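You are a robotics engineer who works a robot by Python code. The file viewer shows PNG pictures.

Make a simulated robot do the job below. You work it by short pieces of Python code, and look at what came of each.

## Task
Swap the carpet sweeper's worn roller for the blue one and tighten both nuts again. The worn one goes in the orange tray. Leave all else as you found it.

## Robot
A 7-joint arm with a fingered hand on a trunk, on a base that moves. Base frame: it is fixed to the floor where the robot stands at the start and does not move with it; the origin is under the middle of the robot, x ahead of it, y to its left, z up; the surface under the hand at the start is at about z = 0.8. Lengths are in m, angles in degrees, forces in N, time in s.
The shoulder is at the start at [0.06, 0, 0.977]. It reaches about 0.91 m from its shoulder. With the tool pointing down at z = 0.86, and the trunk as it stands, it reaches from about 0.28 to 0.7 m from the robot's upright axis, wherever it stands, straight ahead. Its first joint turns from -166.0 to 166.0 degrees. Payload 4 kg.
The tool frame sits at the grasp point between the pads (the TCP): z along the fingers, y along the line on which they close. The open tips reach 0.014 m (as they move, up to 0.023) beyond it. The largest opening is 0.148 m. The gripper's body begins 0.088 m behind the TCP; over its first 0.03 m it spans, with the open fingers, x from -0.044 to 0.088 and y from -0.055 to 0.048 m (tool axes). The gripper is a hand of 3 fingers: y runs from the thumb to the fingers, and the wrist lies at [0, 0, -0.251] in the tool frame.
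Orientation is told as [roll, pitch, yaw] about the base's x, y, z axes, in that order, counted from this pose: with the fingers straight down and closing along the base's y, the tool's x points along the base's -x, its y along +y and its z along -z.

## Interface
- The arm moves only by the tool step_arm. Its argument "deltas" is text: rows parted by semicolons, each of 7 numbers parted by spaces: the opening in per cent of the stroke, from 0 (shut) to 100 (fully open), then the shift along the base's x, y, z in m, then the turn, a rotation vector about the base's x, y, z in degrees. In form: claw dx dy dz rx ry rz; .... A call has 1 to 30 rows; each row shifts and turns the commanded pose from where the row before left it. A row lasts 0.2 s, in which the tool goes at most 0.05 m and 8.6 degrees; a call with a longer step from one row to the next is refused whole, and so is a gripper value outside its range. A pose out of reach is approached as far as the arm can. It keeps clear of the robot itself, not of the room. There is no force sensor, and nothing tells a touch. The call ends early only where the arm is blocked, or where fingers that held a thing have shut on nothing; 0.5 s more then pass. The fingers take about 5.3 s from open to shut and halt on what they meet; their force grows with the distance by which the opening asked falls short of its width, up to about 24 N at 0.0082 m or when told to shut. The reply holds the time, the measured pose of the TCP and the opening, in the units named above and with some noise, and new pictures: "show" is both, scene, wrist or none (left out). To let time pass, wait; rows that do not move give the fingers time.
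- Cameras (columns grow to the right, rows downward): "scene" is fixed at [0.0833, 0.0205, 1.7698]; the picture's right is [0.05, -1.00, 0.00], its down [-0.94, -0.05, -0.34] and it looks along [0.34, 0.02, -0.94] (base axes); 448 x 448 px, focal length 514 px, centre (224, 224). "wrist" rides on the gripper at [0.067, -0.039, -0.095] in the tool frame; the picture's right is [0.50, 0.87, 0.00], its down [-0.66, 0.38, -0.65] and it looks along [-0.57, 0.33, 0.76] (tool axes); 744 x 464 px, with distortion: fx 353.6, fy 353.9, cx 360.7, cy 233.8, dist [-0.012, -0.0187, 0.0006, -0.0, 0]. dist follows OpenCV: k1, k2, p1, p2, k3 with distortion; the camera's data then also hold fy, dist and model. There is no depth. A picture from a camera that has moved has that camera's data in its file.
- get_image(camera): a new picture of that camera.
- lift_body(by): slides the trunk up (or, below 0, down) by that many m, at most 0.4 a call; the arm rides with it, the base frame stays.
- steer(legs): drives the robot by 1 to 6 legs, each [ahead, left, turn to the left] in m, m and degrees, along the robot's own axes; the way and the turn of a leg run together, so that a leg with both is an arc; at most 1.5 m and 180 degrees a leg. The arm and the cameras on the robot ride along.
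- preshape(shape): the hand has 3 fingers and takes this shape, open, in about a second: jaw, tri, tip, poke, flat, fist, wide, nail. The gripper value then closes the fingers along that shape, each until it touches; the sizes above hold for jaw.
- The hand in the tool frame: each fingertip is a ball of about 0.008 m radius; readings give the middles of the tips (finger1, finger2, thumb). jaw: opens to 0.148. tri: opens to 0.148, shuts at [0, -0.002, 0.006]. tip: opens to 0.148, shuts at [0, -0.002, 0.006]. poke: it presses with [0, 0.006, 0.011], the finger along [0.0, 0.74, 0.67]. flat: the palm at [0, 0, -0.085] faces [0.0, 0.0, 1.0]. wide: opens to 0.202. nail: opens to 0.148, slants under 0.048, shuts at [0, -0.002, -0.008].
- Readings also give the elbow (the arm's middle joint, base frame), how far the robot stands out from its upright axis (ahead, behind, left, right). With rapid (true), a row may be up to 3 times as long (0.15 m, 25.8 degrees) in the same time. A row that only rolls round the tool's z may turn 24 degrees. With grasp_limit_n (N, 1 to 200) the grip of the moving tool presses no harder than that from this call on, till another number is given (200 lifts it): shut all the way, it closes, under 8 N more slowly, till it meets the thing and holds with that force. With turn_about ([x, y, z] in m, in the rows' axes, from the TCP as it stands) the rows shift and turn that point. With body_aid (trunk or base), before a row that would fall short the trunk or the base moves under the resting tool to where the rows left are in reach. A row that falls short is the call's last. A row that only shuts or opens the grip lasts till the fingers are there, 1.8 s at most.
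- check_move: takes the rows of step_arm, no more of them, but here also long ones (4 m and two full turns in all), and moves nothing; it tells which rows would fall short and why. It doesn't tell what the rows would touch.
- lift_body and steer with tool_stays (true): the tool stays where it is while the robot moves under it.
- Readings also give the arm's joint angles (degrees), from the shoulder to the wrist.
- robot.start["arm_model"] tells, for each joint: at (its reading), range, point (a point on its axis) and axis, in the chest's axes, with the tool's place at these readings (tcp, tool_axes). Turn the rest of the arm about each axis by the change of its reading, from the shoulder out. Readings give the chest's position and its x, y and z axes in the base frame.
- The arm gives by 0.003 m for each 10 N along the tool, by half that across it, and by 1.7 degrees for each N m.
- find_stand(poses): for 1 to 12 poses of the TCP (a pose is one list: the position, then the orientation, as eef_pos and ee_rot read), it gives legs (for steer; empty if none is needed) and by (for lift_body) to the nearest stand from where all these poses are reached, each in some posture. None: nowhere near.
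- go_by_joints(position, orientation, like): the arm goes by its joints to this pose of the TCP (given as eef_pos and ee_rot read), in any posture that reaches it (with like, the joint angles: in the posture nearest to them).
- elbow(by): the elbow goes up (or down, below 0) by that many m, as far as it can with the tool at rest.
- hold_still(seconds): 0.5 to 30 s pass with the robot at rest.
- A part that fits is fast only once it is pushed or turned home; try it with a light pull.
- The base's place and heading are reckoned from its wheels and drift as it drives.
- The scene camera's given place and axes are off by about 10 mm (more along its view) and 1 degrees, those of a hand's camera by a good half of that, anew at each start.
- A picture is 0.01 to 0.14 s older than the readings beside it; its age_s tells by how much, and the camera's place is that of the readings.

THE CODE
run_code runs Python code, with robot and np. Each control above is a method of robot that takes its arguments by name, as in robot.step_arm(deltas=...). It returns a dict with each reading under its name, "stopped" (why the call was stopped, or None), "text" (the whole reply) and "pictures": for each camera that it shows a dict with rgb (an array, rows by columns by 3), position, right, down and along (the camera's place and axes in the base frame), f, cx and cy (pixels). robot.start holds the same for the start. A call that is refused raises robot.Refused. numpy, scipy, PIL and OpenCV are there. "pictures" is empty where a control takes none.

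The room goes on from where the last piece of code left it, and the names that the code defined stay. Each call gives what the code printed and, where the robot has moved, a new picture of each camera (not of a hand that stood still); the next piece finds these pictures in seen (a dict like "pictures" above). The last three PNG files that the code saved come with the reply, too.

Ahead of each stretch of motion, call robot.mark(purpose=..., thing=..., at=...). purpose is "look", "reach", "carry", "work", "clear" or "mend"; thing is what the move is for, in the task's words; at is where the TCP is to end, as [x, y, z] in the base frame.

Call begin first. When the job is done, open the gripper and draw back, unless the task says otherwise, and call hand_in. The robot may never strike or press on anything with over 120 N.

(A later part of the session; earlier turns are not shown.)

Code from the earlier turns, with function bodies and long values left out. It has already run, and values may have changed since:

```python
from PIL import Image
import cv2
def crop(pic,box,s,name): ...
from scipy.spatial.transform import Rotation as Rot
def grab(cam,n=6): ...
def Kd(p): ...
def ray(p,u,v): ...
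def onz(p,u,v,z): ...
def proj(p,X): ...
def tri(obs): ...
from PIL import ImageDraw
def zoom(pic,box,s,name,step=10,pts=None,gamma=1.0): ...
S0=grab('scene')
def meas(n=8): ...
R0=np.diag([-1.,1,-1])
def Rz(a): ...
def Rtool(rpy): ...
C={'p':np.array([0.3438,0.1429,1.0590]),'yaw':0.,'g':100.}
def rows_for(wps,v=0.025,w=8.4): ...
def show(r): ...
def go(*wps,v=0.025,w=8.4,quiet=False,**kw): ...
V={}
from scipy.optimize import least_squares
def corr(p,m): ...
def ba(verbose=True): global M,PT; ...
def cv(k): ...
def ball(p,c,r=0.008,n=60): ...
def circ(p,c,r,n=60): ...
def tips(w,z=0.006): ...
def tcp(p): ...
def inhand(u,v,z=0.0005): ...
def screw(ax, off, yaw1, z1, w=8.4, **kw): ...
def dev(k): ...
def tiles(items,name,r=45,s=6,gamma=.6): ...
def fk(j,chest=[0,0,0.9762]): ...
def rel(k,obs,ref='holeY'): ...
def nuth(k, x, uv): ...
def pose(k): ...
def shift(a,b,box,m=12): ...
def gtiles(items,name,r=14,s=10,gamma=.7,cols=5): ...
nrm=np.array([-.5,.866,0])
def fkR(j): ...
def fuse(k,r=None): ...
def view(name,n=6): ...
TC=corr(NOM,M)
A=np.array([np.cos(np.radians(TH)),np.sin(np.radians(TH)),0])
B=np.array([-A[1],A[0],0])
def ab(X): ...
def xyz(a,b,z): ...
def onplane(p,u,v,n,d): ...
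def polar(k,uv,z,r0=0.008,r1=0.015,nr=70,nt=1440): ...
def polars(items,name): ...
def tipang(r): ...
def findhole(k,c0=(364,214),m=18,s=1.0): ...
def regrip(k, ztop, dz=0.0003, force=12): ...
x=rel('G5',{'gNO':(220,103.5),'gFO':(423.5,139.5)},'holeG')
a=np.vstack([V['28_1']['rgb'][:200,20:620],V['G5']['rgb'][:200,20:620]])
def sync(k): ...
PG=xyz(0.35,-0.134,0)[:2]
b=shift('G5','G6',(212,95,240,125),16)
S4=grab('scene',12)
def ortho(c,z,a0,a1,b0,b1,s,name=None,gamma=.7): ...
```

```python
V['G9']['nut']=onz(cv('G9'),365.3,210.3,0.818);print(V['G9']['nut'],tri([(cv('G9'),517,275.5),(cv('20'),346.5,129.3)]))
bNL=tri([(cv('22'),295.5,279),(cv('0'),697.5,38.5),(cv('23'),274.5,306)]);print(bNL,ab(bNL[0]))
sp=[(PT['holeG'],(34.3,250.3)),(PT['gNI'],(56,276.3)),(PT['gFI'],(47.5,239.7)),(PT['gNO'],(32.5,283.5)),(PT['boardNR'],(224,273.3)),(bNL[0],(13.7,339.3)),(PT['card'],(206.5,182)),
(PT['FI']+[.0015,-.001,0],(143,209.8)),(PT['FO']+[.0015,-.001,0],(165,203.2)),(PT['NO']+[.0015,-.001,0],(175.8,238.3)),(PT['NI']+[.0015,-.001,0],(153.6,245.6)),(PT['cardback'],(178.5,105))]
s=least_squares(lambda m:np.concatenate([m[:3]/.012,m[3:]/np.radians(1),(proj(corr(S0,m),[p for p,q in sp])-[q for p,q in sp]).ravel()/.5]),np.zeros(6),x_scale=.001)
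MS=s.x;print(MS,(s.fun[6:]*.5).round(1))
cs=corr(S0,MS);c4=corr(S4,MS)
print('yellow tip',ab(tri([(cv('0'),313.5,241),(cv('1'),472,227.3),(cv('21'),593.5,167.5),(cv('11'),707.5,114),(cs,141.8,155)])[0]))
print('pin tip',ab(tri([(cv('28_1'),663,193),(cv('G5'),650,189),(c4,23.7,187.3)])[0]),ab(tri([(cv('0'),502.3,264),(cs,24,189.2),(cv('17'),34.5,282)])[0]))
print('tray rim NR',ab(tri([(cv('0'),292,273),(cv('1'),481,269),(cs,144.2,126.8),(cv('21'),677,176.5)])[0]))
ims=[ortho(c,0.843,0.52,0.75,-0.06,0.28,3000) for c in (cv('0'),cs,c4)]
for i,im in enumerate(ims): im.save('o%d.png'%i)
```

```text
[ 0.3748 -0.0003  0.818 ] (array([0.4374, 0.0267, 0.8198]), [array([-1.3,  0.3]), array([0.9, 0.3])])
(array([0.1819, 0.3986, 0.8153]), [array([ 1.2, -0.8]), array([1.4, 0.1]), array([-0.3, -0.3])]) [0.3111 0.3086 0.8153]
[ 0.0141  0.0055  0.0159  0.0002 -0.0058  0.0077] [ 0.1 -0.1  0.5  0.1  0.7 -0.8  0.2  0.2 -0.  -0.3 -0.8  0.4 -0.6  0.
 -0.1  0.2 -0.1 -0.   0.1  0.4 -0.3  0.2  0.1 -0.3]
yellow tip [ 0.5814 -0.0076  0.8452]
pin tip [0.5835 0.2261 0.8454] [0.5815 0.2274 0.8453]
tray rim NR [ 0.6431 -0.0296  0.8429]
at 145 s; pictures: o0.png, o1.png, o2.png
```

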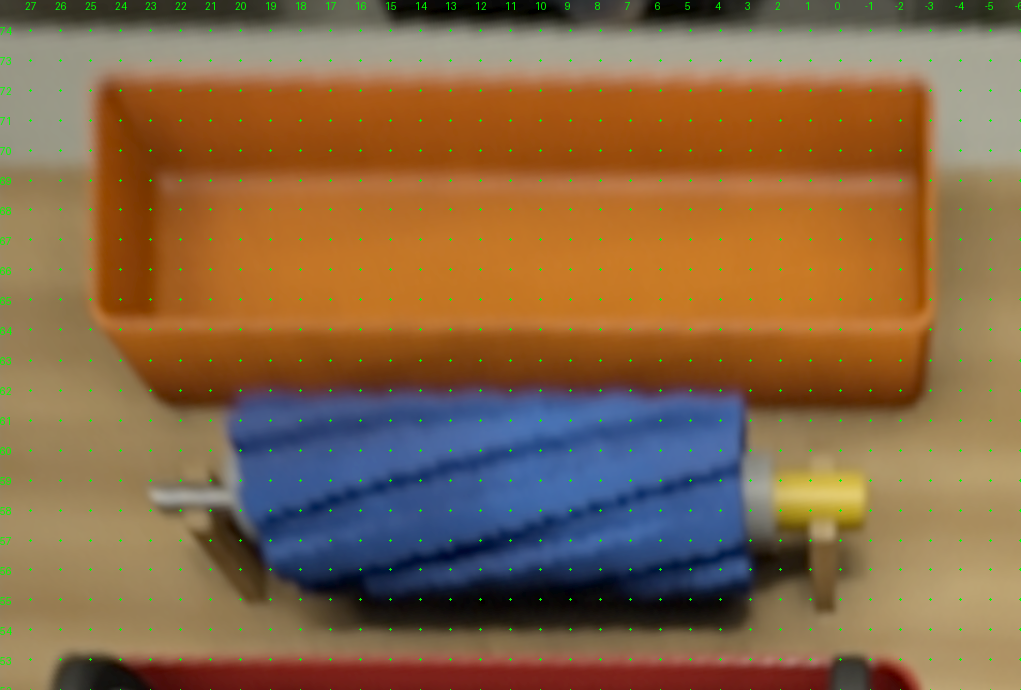

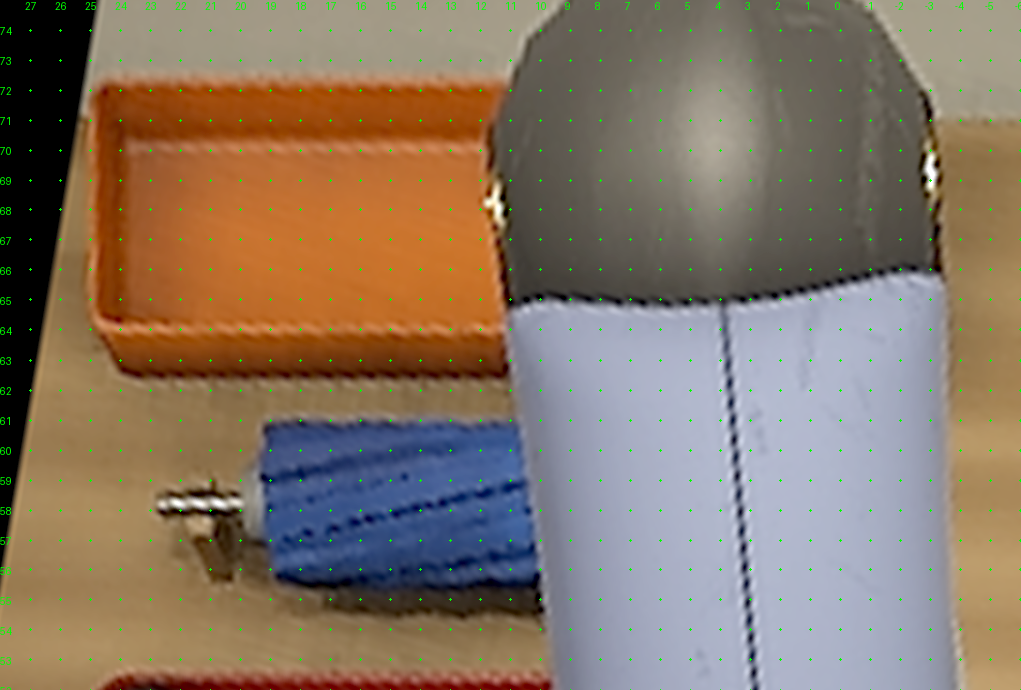

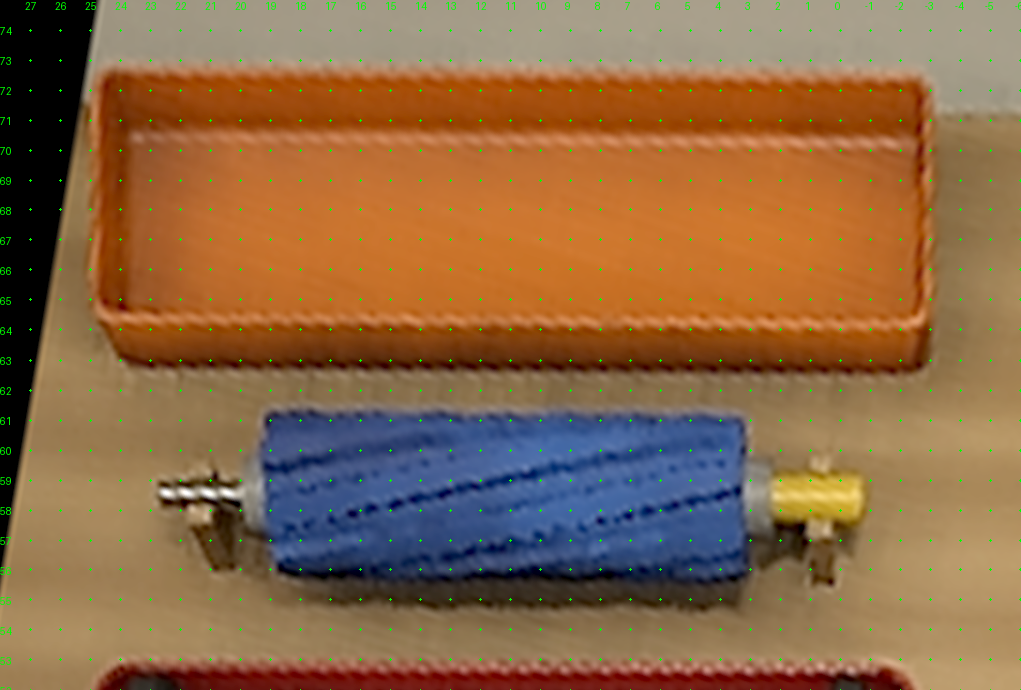

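```python
sync('G9')
def chk(*wps):
    p=C['p'].copy();y=C['yaw'];rows=[]
    for q,yy in wps: rows.append('50 %f %f %f 0 0 %f'%(*(np.array(q)-p),yy-y));p=np.array(q);y=yy
    print(robot.check_move(deltas='; '.join(rows))['text'])
for yw,sg in [(110.7,-1),(-69.3,1)]:
    chk((C['p']+[0,0,.1],C['yaw']),(xyz(.4245+sg*.011,.109,.93),yw-(1 if sg<0 else 0)),(xyz(.4245+sg*.011,.109,.868),yw),(xyz(.4245+sg*.011,.109,.93),yw),(xyz(.6845+sg*.011,.109,.92),yw),(xyz(.6845+sg*.011,.109,.852),yw))
# joint caps of finger 1 (its side face lies 0.009 toward the camera)
for k,w,uvs in [('4',.0357,[(489,159),(599,215)]),('3',.0596,[(531,144),(646,209)]),('2',.0814,[(570,133),(684,209)]),('1',.1134,[(626,116)])]:
    out=[]
    for uv in uvs:
        X=onplane(TC,*uv,nrm,-0.010);out.append((round(X@[.866,.5,0],4),round(X[2],4)))
    print(k,w/2+.008,out)
print('wall',ab(tri([(cv('3'),467,275),(cv('2'),280,212)])[0]))
```

```text
every row is in reach
fingertips at the last pose, as now bent (base frame): [[0.588, 0.315, 0.845], [0.571, 0.356, 0.845], [0.616, 0.349, 0.845]]
would fall short: row 5, 6 (row 5: the arm is stretched; short by 0.018 m and 0.0 degrees; another posture of the arm reaches the last pose; with body_aid the robot looks for a place from which the rows are in reach)
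fingertips at the last pose, as now bent (base frame): [[0.615, 0.372, 0.845], [0.632, 0.332, 0.845], [0.588, 0.338, 0.845]]
4 0.02585 [(np.float64(0.0419), np.float64(-0.015)), (np.float64(0.0535), np.float64(-0.0458))]
3 0.0378 [(np.float64(0.052), np.float64(-0.0166)), (np.float64(0.0599), np.float64(-0.0483))]
2 0.0487 [(np.float64(0.0601), np.float64(-0.019)), (np.float64(0.0642), np.float64(-0.051))]
1 0.06470000000000001 [(np.float64(0.0709), np.float64(-0.0216))]
wall [ 0.3294 -0.0221  0.862 ]
at 145 s; pictures: scene, wrist
```

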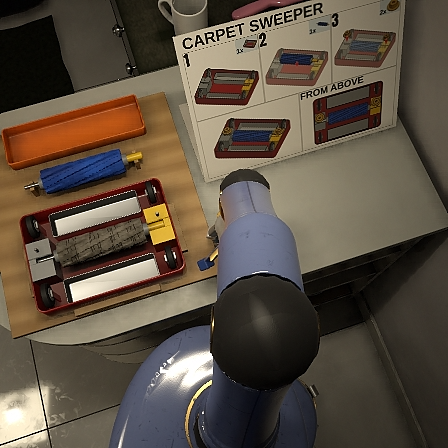

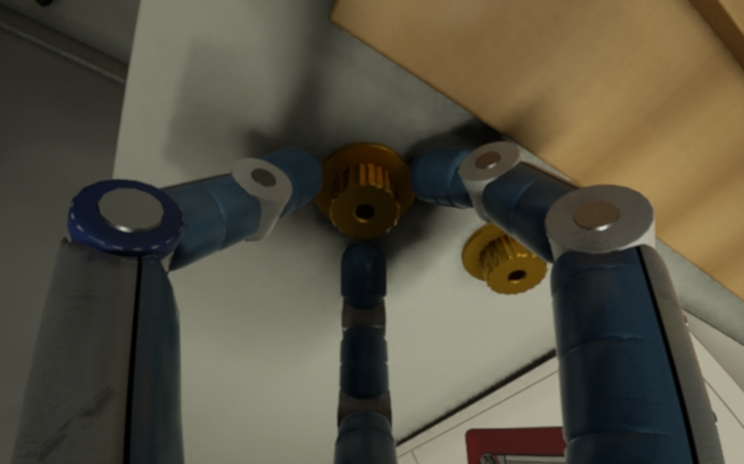

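```python
go(dict(p=C['p']+[0,0,0.03],n=2),quiet=True)
G0=xyz(.4235-.0107,.109,.868)
robot.mark(purpose='reach',thing='worn roller',at=list(G0))
go(dict(p=xyz(.355,-.125,.90),yaw=-44,g=40),dict(p=xyz(.37,-.07,.945),yaw=-10,g=62),dict(p=xyz(.39,0.0,.955),yaw=24));view('R0')
go(dict(p=xyz(.41,.09,.95),yaw=88),dict(p=G0+[0,0,.055],yaw=110.7));view('R1')
zoom(V['R0'],(0,0,744,464),2,'a.png',step=20,gamma=.7)
zoom(V['R1'],(0,0,744,464),2,'b.png',step=20,gamma=.6)
```

```text
t 149.1 stop None pos [0.3645, 0.1379, 0.9556] rot [0.1, 0.1, 24.2] w 0.0912 
   tips [[0.0473, 0.0261, 0.0063], [-0.0457, 0.0265, 0.0058], [-0.0001, -0.0533, 0.0055]] j [4.6, -1.7, 28.3, 117.5, 1.0, 64.1, -91.0] | cmd [0.3648 0.1379 0.955 ] 24.0 62
R0 T [0.3644 0.1375 0.955 ] dev [-0.4 -0.3  0. ] [ 0.1   0.09 24.2 ]
t 151.6 stop None pos [0.3474, 0.2486, 0.9226] rot [0.2, -0.1, 110.9] w 0.0912 
   tips [[0.0473, 0.0261, 0.0063], [-0.0457, 0.0265, 0.0058], [-0.0001, -0.0533, 0.0055]] j [0.6, 11.1, 45.9, 112.3, -9.1, 60.5, -151.5] | cmd [0.3476 0.2479 0.923 ] 110.7 62
R1 T [0.3478 0.2478 0.9223] dev [ 0.2 -0.1 -0.7] [  0.22   0.02 110.83]
at 152 s; pictures: scene, wrist, a.png, b.png
```

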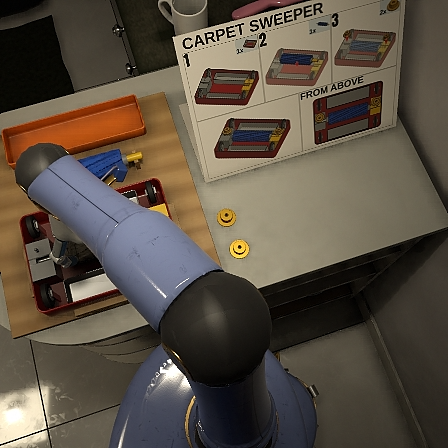

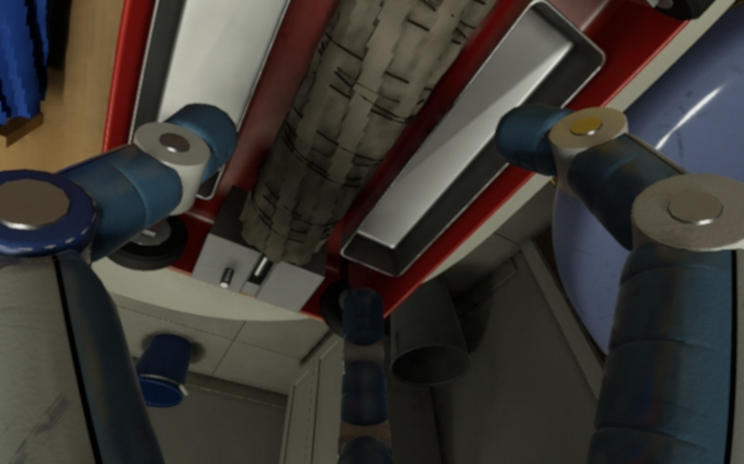

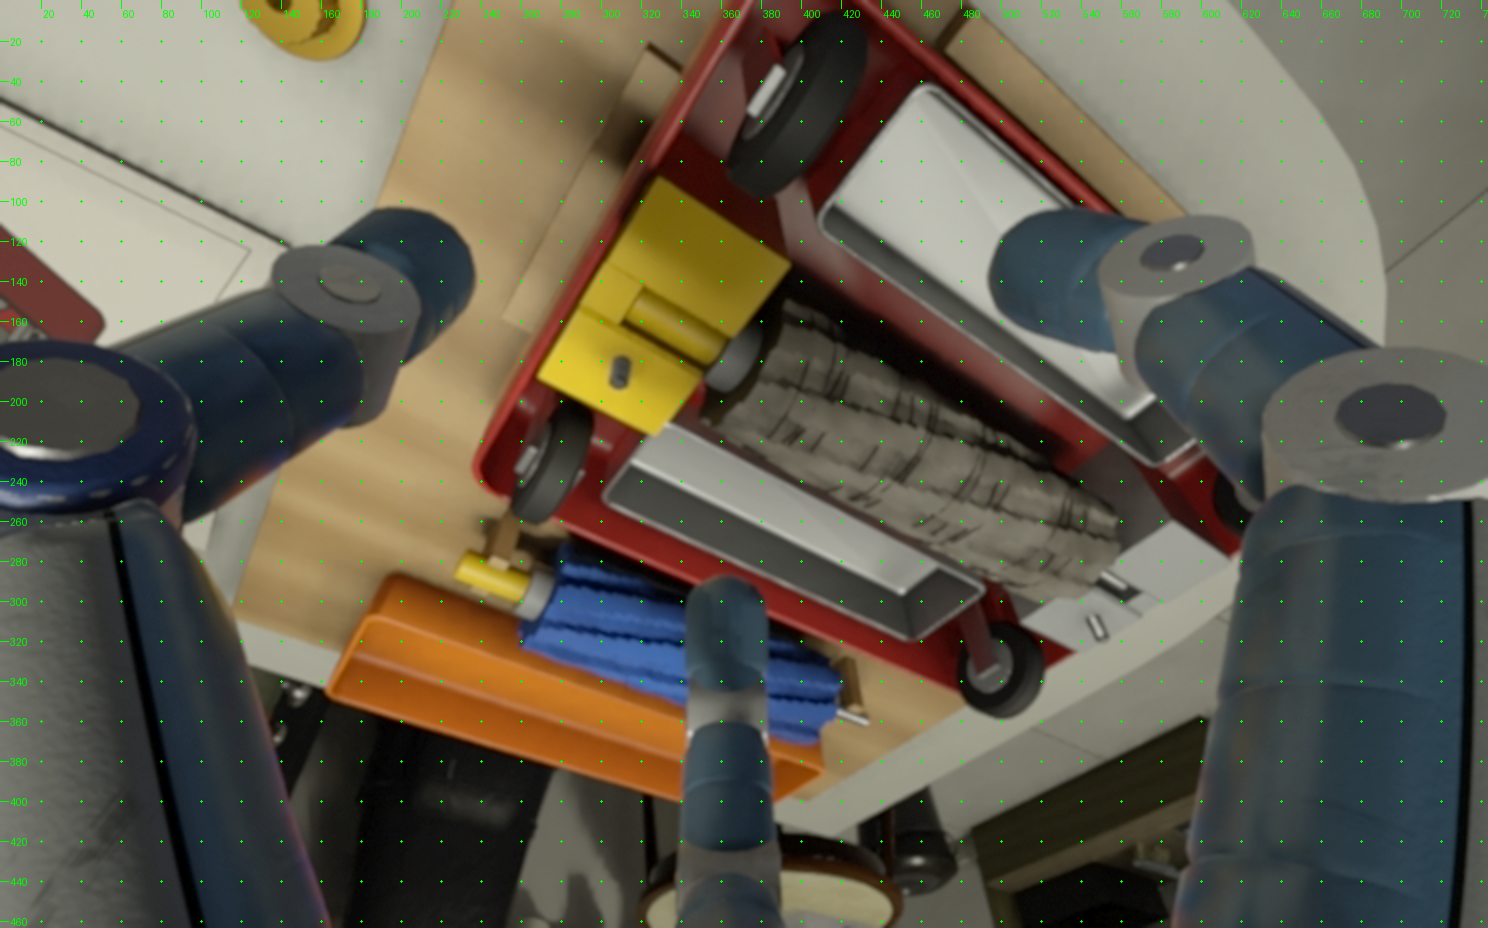

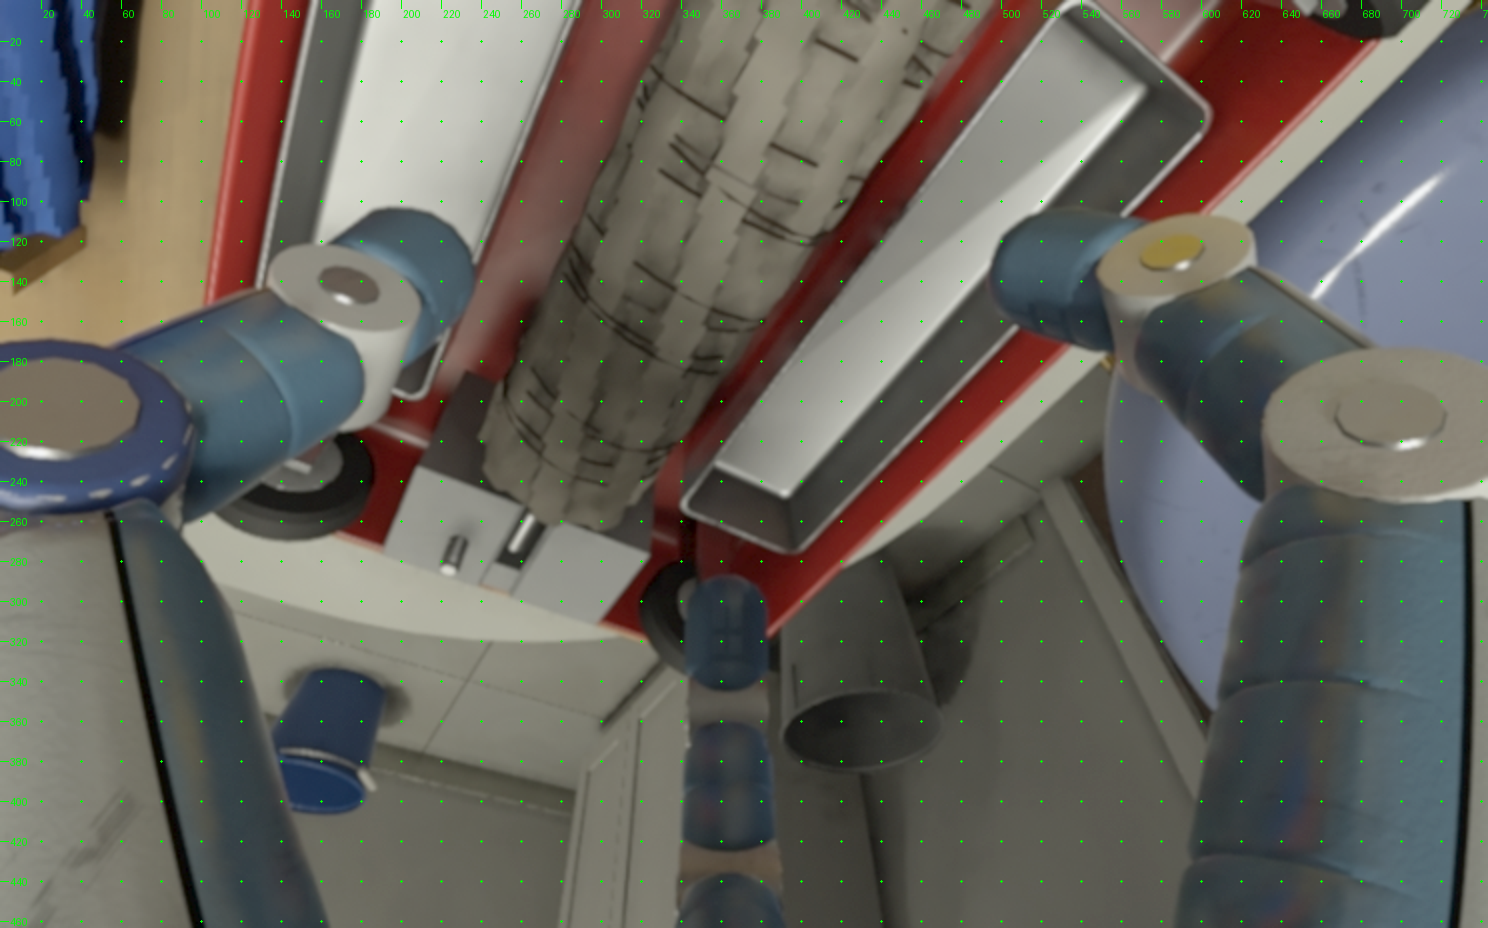

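```python
MOD={'NO':(-.0365,-.1307,0),'NI':(-.0365,-.0883,0),'FI':(.0365,-.0883,0),'FO':(.0365,-.1307,0),'gNO':(-.0365,.1307,0),'gNI':(-.0365,.0883,0),'gFI':(.0365,.0883,0),'gFO':(.0365,.1307,0),'sY':(.017,-.1115,.0128),'sG':(.017,.1115,.0128)}
def sw(x,P): return np.atleast_2d(P)@Rz(x[3]).T+x[:3]
def fitsw(obs,z=None):
    def f(x):
        r=[(proj(cv(k),sw(x,MOD[n]))[0]-uv) for k,n,uv in obs]
        if z is not None: r.append([(x[2]-z)/.0001])
        return np.concatenate(r)
    s=least_squares(f,[*xyz(.4235,.109,.8685),20.7],x_scale=[.001,.001,.001,1]);print('sweeper',s.x,ab(s.x[:3]),s.fun.round(1));return s.x
o0=[('R0','NO',(329,87)),('R0','NI',(395,131.5)),('R0','FI',(327,217)),('R0','FO',(268,186.7)),('R0','gNI',(584.5,259)),('R0','gFI',(510,310)),('R0','gFO',(541,327))]
o1=[('R1','gFI',(208,232)),('R1','gFO',(190,275)),('R1','gNI',(324.5,275.5)),('R1','gNO',(298.5,311.5)),('R1','sG',(223.3,284.3))]
fitsw(o0);fitsw(o1);SW=fitsw(o0+o1)
def ring(x,beta,r,dz,n=40):
    t=np.linspace(0,2*np.pi,n,endpoint=False);return sw(x,np.stack([r*np.cos(t),beta+0*t,dz+r*np.sin(t)],1))
def roller(x,dz,R=.0245):
    return np.vstack([ring(x,b,r,dz,n) for b,r,n in [(-.117,.0065,16),(-.087,.0065,16),(-.087,.012,24),(-.079,R,60),(-.04,R,60),(0,R,60),(.04,R,60),(.079,R,60),(.087,.012,24),(.117,.003,10)]])
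zoom(V['R0'],(255,75,435,235),7,'a.png',gamma=.6,pts=proj(cv('R0'),np.vstack([sw(SW,list(MOD.values())),roller(SW,-.007)])))
zoom(V['R1'],(180,0,490,320),4,'b.png',gamma=.6,step=20,pts=proj(cv('R1'),np.vstack([sw(SW,list(MOD.values())),roller(SW,-.007)])))
```

```text
sweeper [ 0.3578  0.2514  0.8684 20.5646] [0.4236 0.1087 0.8684] [-0.1 -0.7  0.8 -0.7  0.5  1.4 -0.3  1.4  1.1 -0.5 -1.6 -0.  -0.9 -1. ]
sweeper [ 0.3573  0.2532  0.8671 20.9991] [0.4238 0.1106 0.8671] [-0.3 -0.7  0.2  1.   0.3 -0.1 -0.9 -0.   0.6 -0.1]
sweeper [ 0.3576  0.2514  0.8686 20.6369] [0.4234 0.1087 0.8686] [-0.2 -0.6  0.9 -0.7  0.6  1.5 -0.2  1.6  1.5 -0.6 -1.2 -0.  -0.5 -1.
 -0.4 -1.6 -0.5  0.5  1.1  0.  -0.8  0.3  0.4 -0.3]
at 152 s; pictures: a.png, b.png
```

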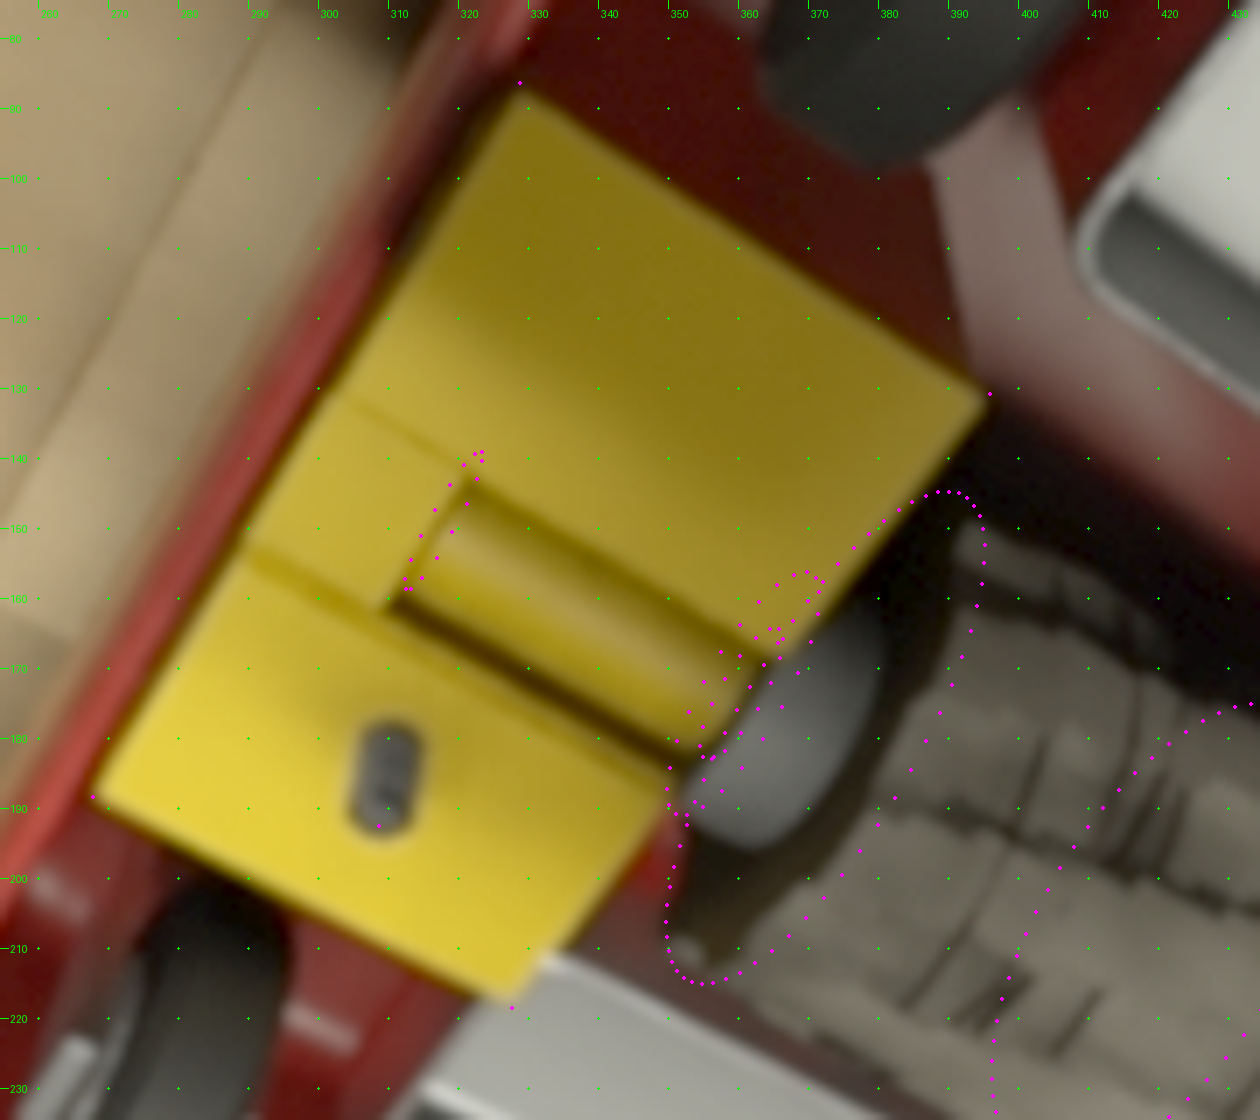

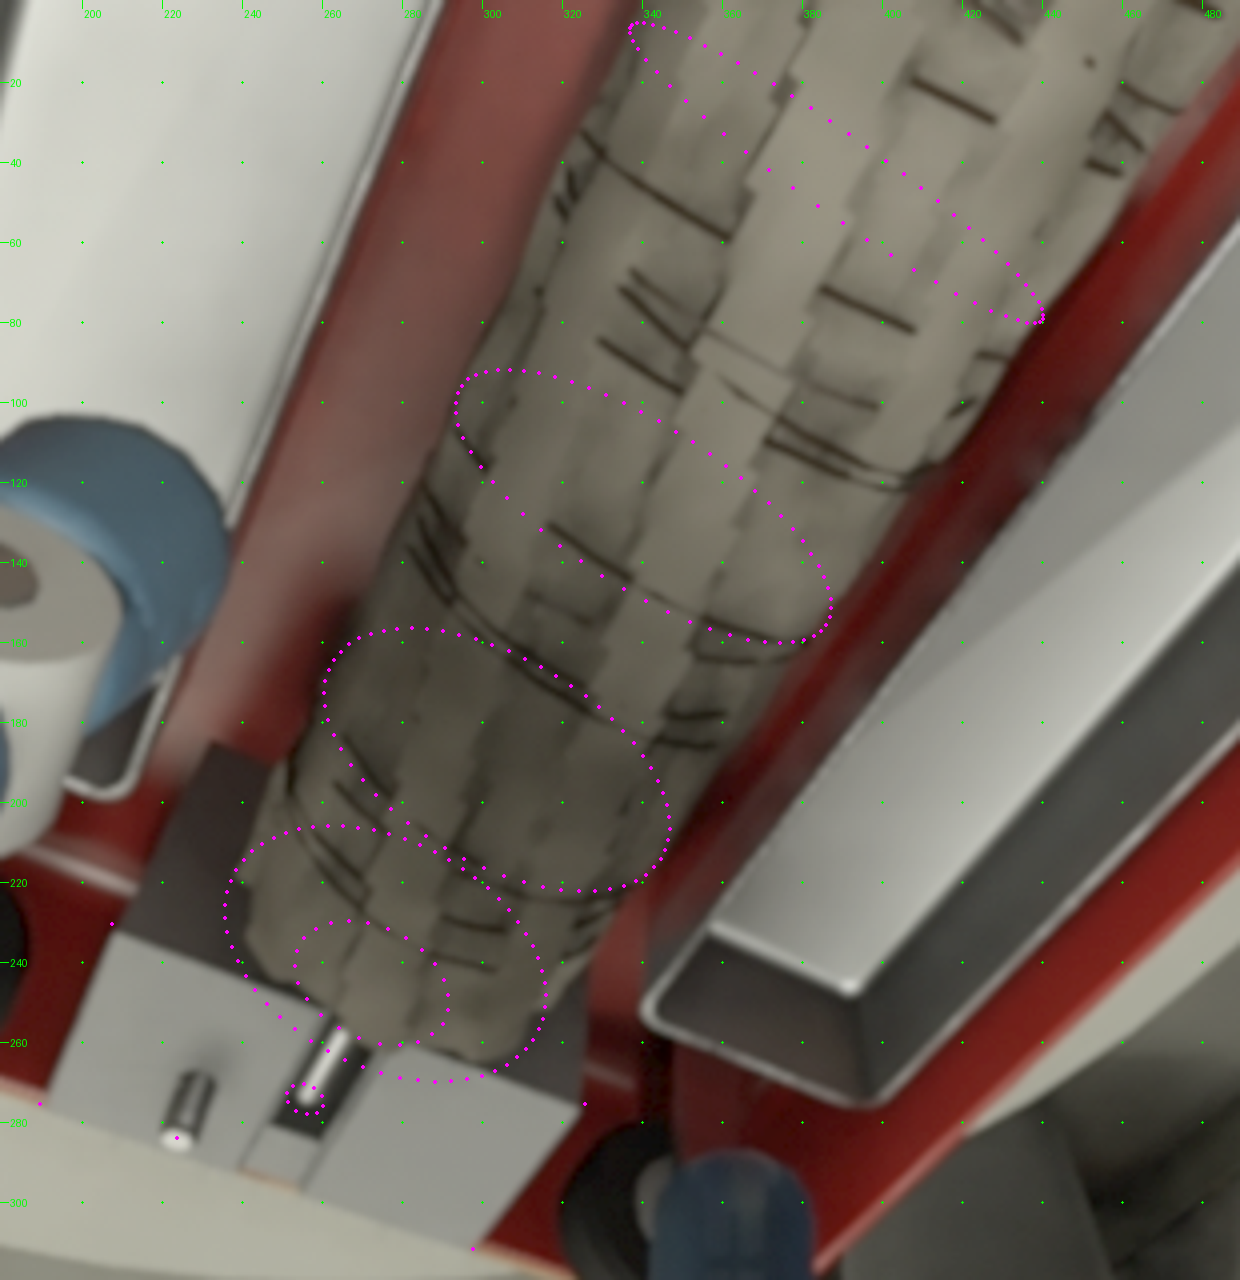

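```python
go(dict(p=G0+[0,0,.015],n=3),dict(p=G0+[0,0,.0008],n=2));view('R2')
go(dict(g=0),grasp_limit_n=10);view('R3')
def flow(a,b,boxes,m=14): print(a,b,[shift(a,b,x,m).tolist() for x in boxes])
flow('R2','R3',[(340,40,420,110),(290,140,360,200),(230,250,290,300)])
zoom(V['R2'],(100,0,620,400),2.5,'a.png',gamma=.6,step=20)
zoom(V['R3'],(100,0,620,400),2.5,'b.png',gamma=.6,step=20)
```

```text
t 153.0 stop None pos [0.3484, 0.2477, 0.8699] rot [0.2, -0.1, 110.8] w 0.0912 
   tips [[0.0473, 0.0261, 0.0063], [-0.0457, 0.0265, 0.0058], [-0.0001, -0.0533, 0.0055]] j [-2.0, 16.4, 44.1, 117.2, -14.3, 52.0, -146.8] | cmd [0.3476 0.2479 0.8688] 110.7 62
R2 T [0.3482 0.2476 0.8695] dev [ 0.5 -0.3  0.7] [  0.23  -0.04 110.74]
t 158.2 stop None pos [0.3441, 0.2464, 0.8693] rot [0.5, 0.1, 110.7] w 0.0379 
   tips [[0.0068, 0.0111, 0.0074], [-0.0058, 0.0111, 0.0075], [0.0001, -0.0448, 0.0059]] j [-1.9, 16.2, 44.3, 117.4, -14.0, 52.2, -146.9] | cmd [0.3476 0.2479 0.8688] 110.7 0
R3 T [0.3446 0.2465 0.8697] dev [-3.  -1.4  0.9] [  0.52   0.04 110.71]
R2 R3 [[-14.0, -14.0, 0.9019106030464172], [-14.0, -7.0, 0.9035186767578125], [-13.28, -3.52, 0.92]]
at 158 s; pictures: scene, wrist, a.png, b.png
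```

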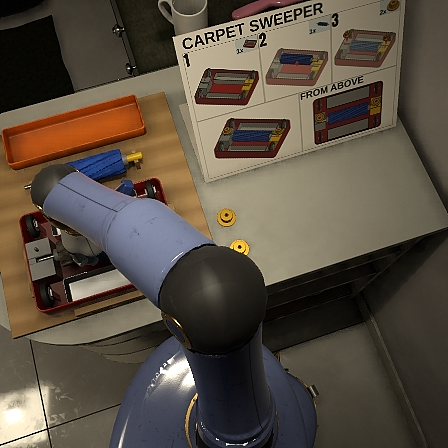

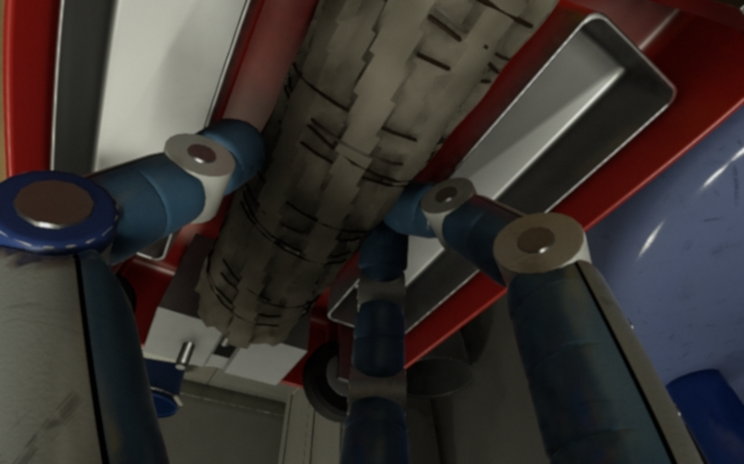

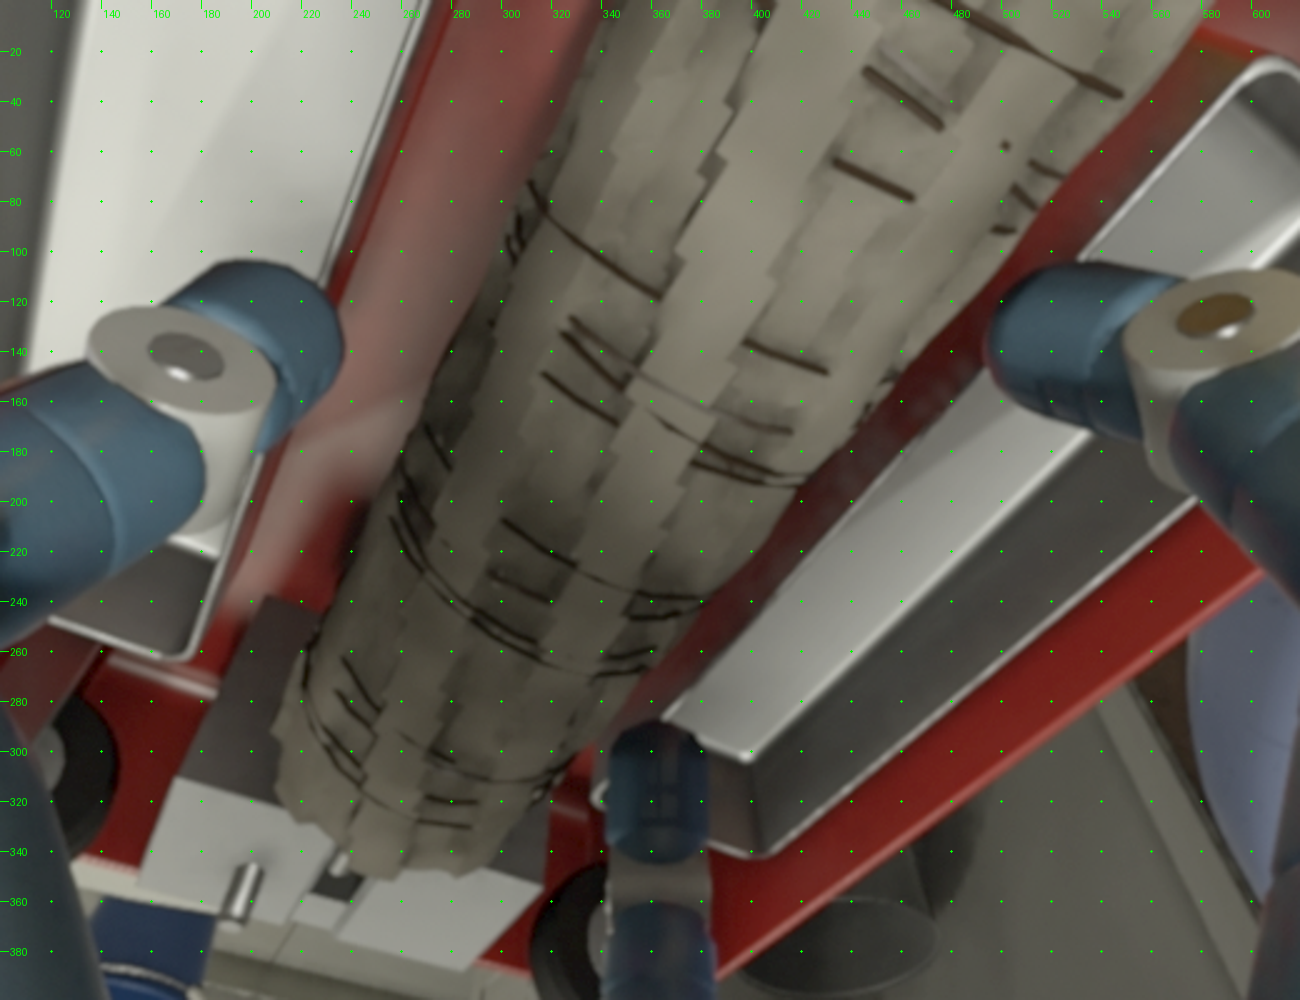

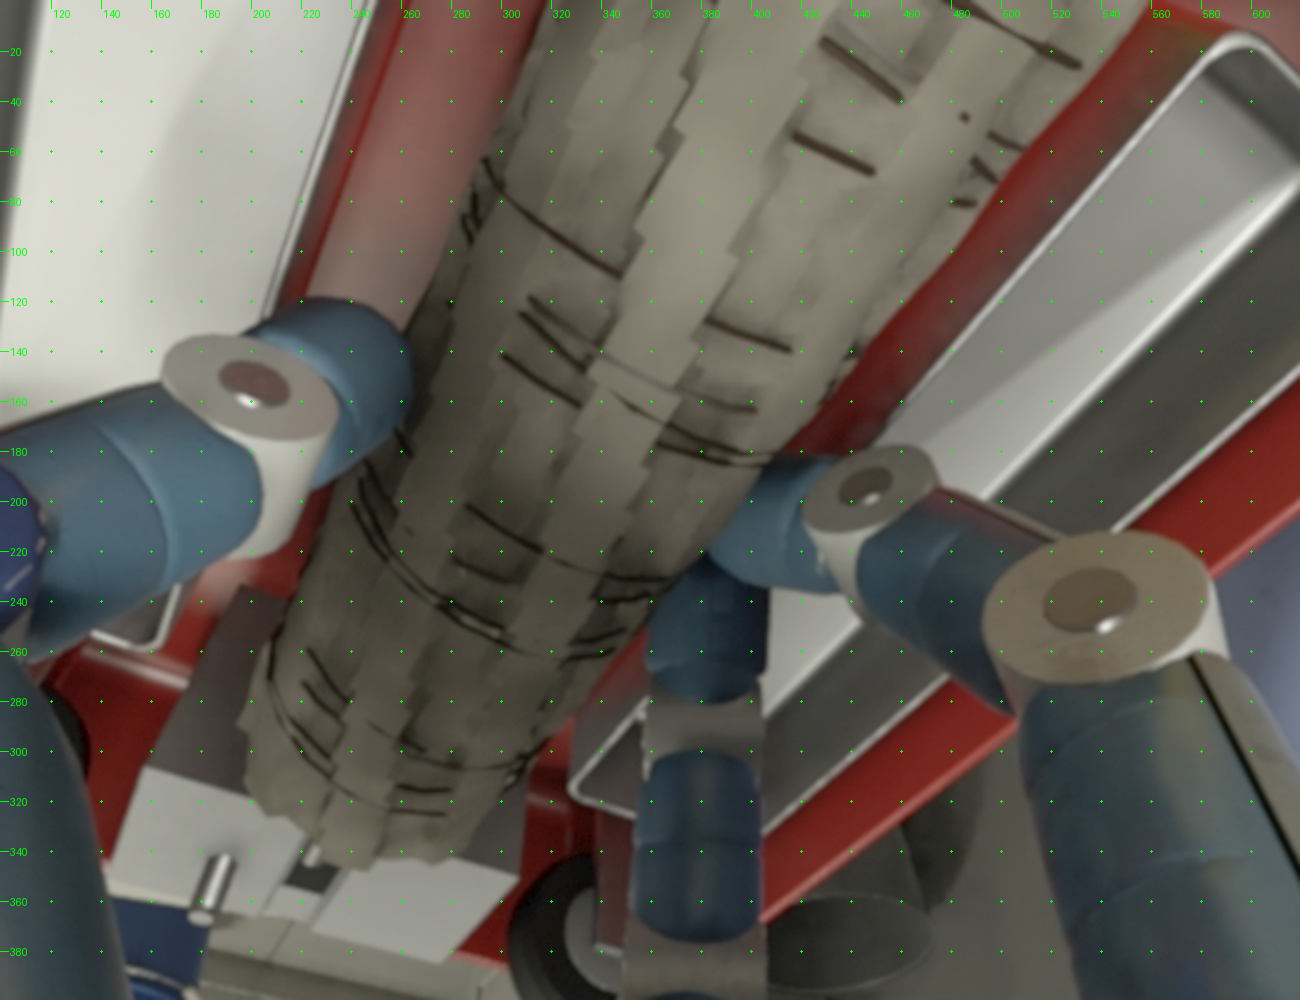

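```python
robot.mark(purpose='carry',thing='worn roller',at=list(xyz(.668,.109,.854)))
go(dict(p=C['p']-0.0035*A+[0,0,.002],n=1),dict(p=C['p']-0.0035*A+[0,0,.022],n=4));view('R4')
flow('R3','R4',[(340,40,420,110),(290,140,360,200),(230,250,290,300)],20)
zoom(V['R4'],(100,0,620,400),2.5,'a.png',gamma=.6,step=20)
S5=grab('scene',8);ortho(corr(S5,MS),0.843,0.30,0.75,-0.10,0.30,2500,'b.png')
```

```text
t 159.5 stop None pos [0.3441, 0.2469, 0.8903] rot [0.2, -0.1, 110.7] w 0.0401 
   tips [[0.0058, 0.0092, 0.006], [-0.006, 0.0078, 0.0059], [0.0001, -0.0484, 0.0059]] j [-0.4, 13.5, 45.3, 116.1, -11.5, 55.0, -149.0] | cmd [0.3443 0.2466 0.8908] 110.7 0
R4 T [0.3447 0.2462 0.891 ] dev [ 0.4 -0.5  0.2] [  0.23  -0.09 110.61]
R3 R4 [[-15.19, -16.36, 0.96], [-13.15, -12.77, 0.94], [-12.3, -4.07, 0.92]]
at 160 s; pictures: scene, wrist, a.png, b.png
```

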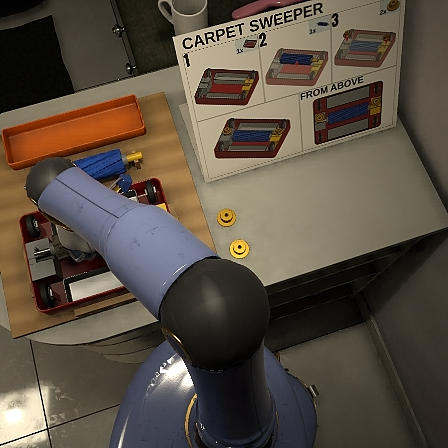

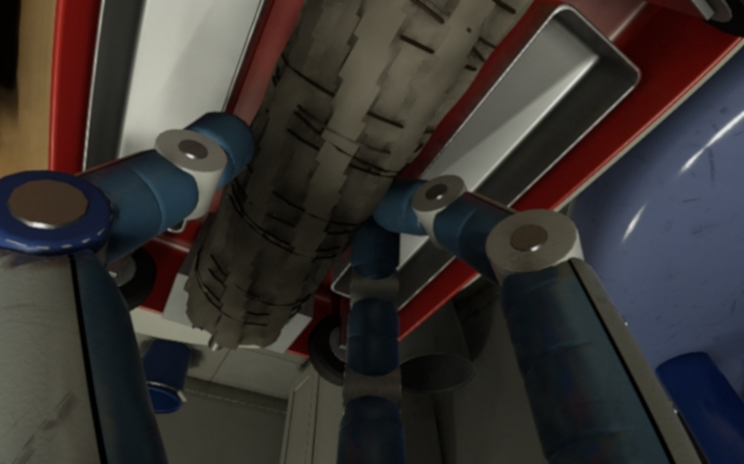

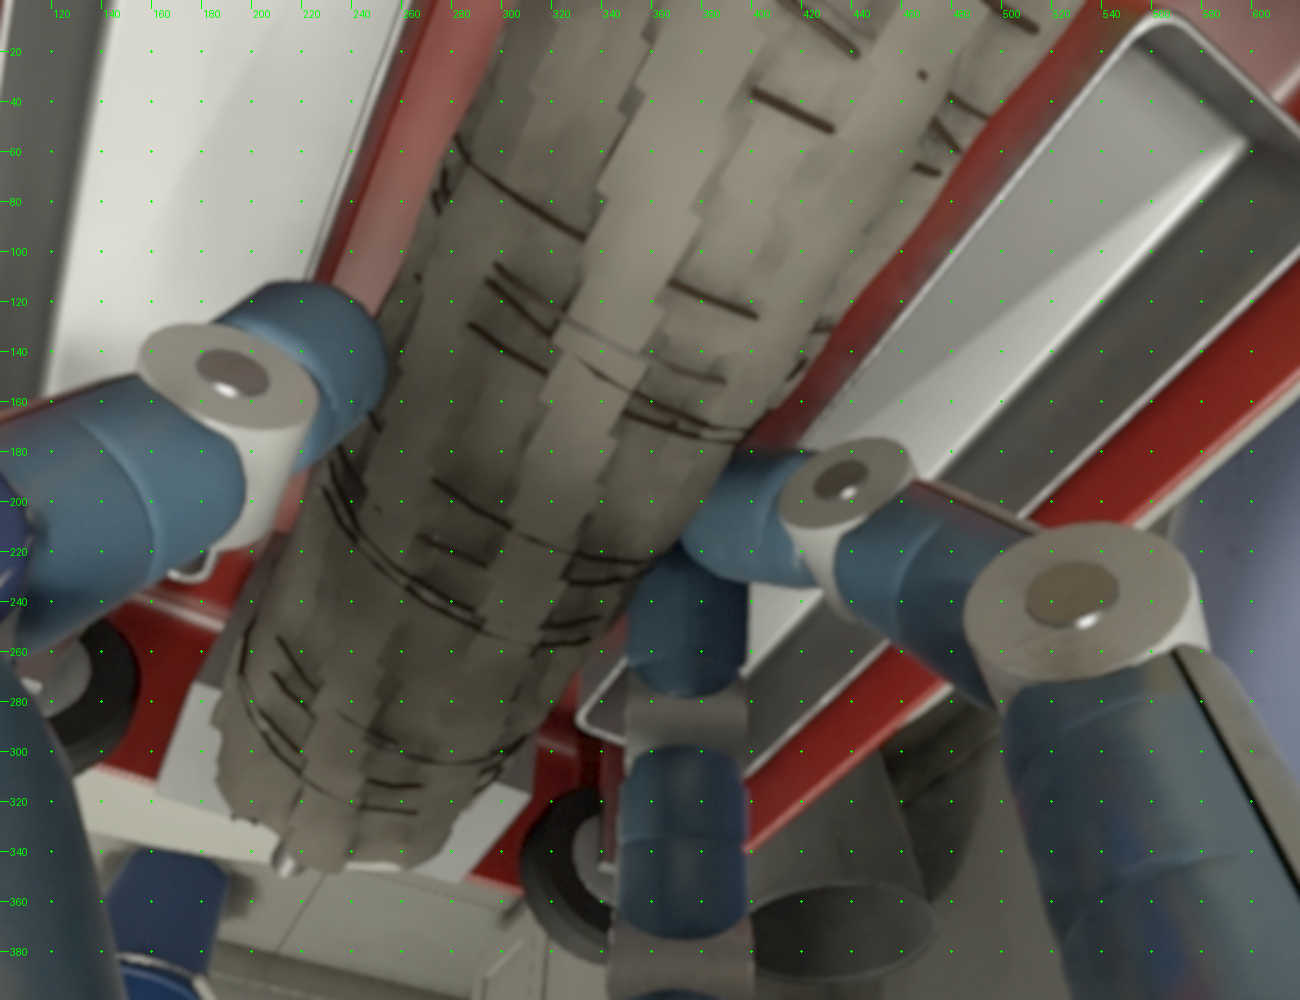

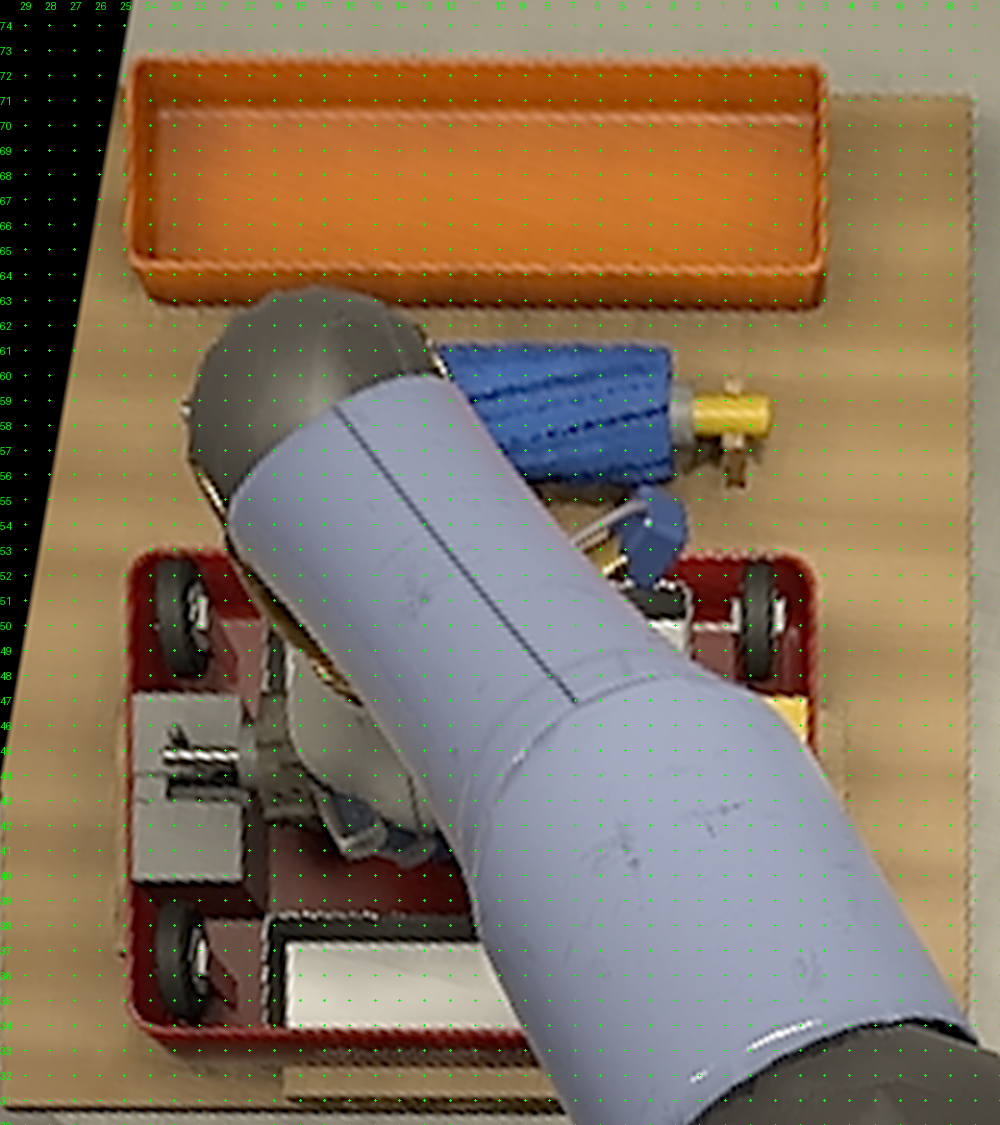

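```python
def fitcyl(L,Rr,R=0.0243):
    rs=np.array([ray(TC,*q) for q in L+Rr]);sg=np.array([-1]*len(L)+[1]*len(Rr))
    def f(x):
        c=np.array([0,x[0],x[1]]);d=np.array([1,x[2],x[3]]);n=np.cross(rs,d);n/=np.linalg.norm(n,axis=1)[:,None]
        return (n@(TC['position']-c)-sg*R)*1000
    s=least_squares(f,[-.015,.007,0,0],x_scale=[.001,.001,.01,.01]);print('y %.4f z %.4f yaw %.2f pitch %.2f'%(s.x[0],s.x[1],*np.degrees(s.x[2:])),s.fun.round(1));return s.x
fitcyl([(338,5),(311,72),(272,153),(245,210),(210,292)],[(575,15),(530,75),(465,148),(420,195),(382,243),(325,310)])
fitcyl([(298,5),(281,52),(265,95),(222,197),(197,255),(185,287)],[(527,5),(500,42),(470,85),(432,135),(405,170),(350,240),(315,290),(285,322)])
for uv in [(235,347),(224,343),(213.5,348)]: print(onplane(TC,*uv,np.array([1.,0,0]),-0.116))
```

```text
y -0.0111 z 0.0076 yaw -0.73 pitch -2.29 [-0.3  0.6  0.  -0.4  0.2 -0.4  0.7  0.3 -0.8 -0.   0.2]
y -0.0204 z 0.0103 yaw 0.24 pitch 0.19 [-0.5  0.1  0.5  0.2 -0.3  0.  -0.6 -0.3  0.3  0.3  0.3 -0.1  1.  -1. ]
[-0.116  -0.0109  0.0076]
[-0.116  -0.017   0.0081]
[-0.116  -0.0213  0.0038]
at 160 s; pictures: none, as the robot has not moved
```

```python
sync('R4')
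go(dict(p=xyz(.412,.109,.925)),dict(p=xyz(.45,.109,.95)),dict(p=xyz(.57,.109,.95),v=.03));view('R5')
go(dict(p=xyz(.635,.109,.94),v=.03),dict(p=xyz(.664,.109,.905),yaw=110.2),dict(p=xyz(.664,.109,.875),v=.015));view('R6')
flow('R4','R6',[(340,40,420,110),(290,140,360,200),(230,250,290,300)],20)
zoom(V['R5'],(0,0,744,464),2,'a.png',gamma=.6,step=20)
tr=[xyz(a,b,.843) for a in (.6435,.7255) for b in np.arange(-.03,.249,.01)]+[xyz(a,.248,.843) for a in np.arange(.6435,.726,.005)]
zoom(V['R6'],(0,0,744,464),2,'b.png',gamma=.6,step=20,pts=proj(cv('R6'),tr))
```

```text
t 161.6 stop None pos [0.4934, 0.3036, 0.95] rot [0.4, 0.0, 110.7] w 0.0407 
   tips [[0.0058, 0.0092, 0.006], [-0.006, 0.0078, 0.0059], [-0.0007, -0.0485, 0.0064]] j [-11.1, 36.9, 40.0, 72.0, -23.0, 79.4, -151.1] | cmd [0.4947 0.3034 0.95  ] 110.6 0
R5 T [0.4943 0.3032 0.9503] dev [-0.3 -0.3  0.3] [  0.4    0.03 110.69]
t 163.3 stop None pos [0.5824, 0.337, 0.8751] rot [0.0, 0.2, 110.7] w 0.0407 
   tips [[0.0058, 0.0092, 0.006], [-0.006, 0.0078, 0.0059], [-0.0007, -0.0485, 0.0064]] j [-20.4, 58.4, 35.0, 43.7, -29.6, 84.1, -156.8] | cmd [0.5826 0.3367 0.875 ] 110.2 0
R6 T [0.583  0.337  0.8759] dev [0.4 0.4 0.9] [ -0.01   0.23 110.68]
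R4 R6 [[-1.79, -1.4, 0.91], [-0.93, -1.01, 0.95], [-0.64, -0.31, 0.83]]
at 163 s; pictures: scene, wrist, a.png, b.png
```

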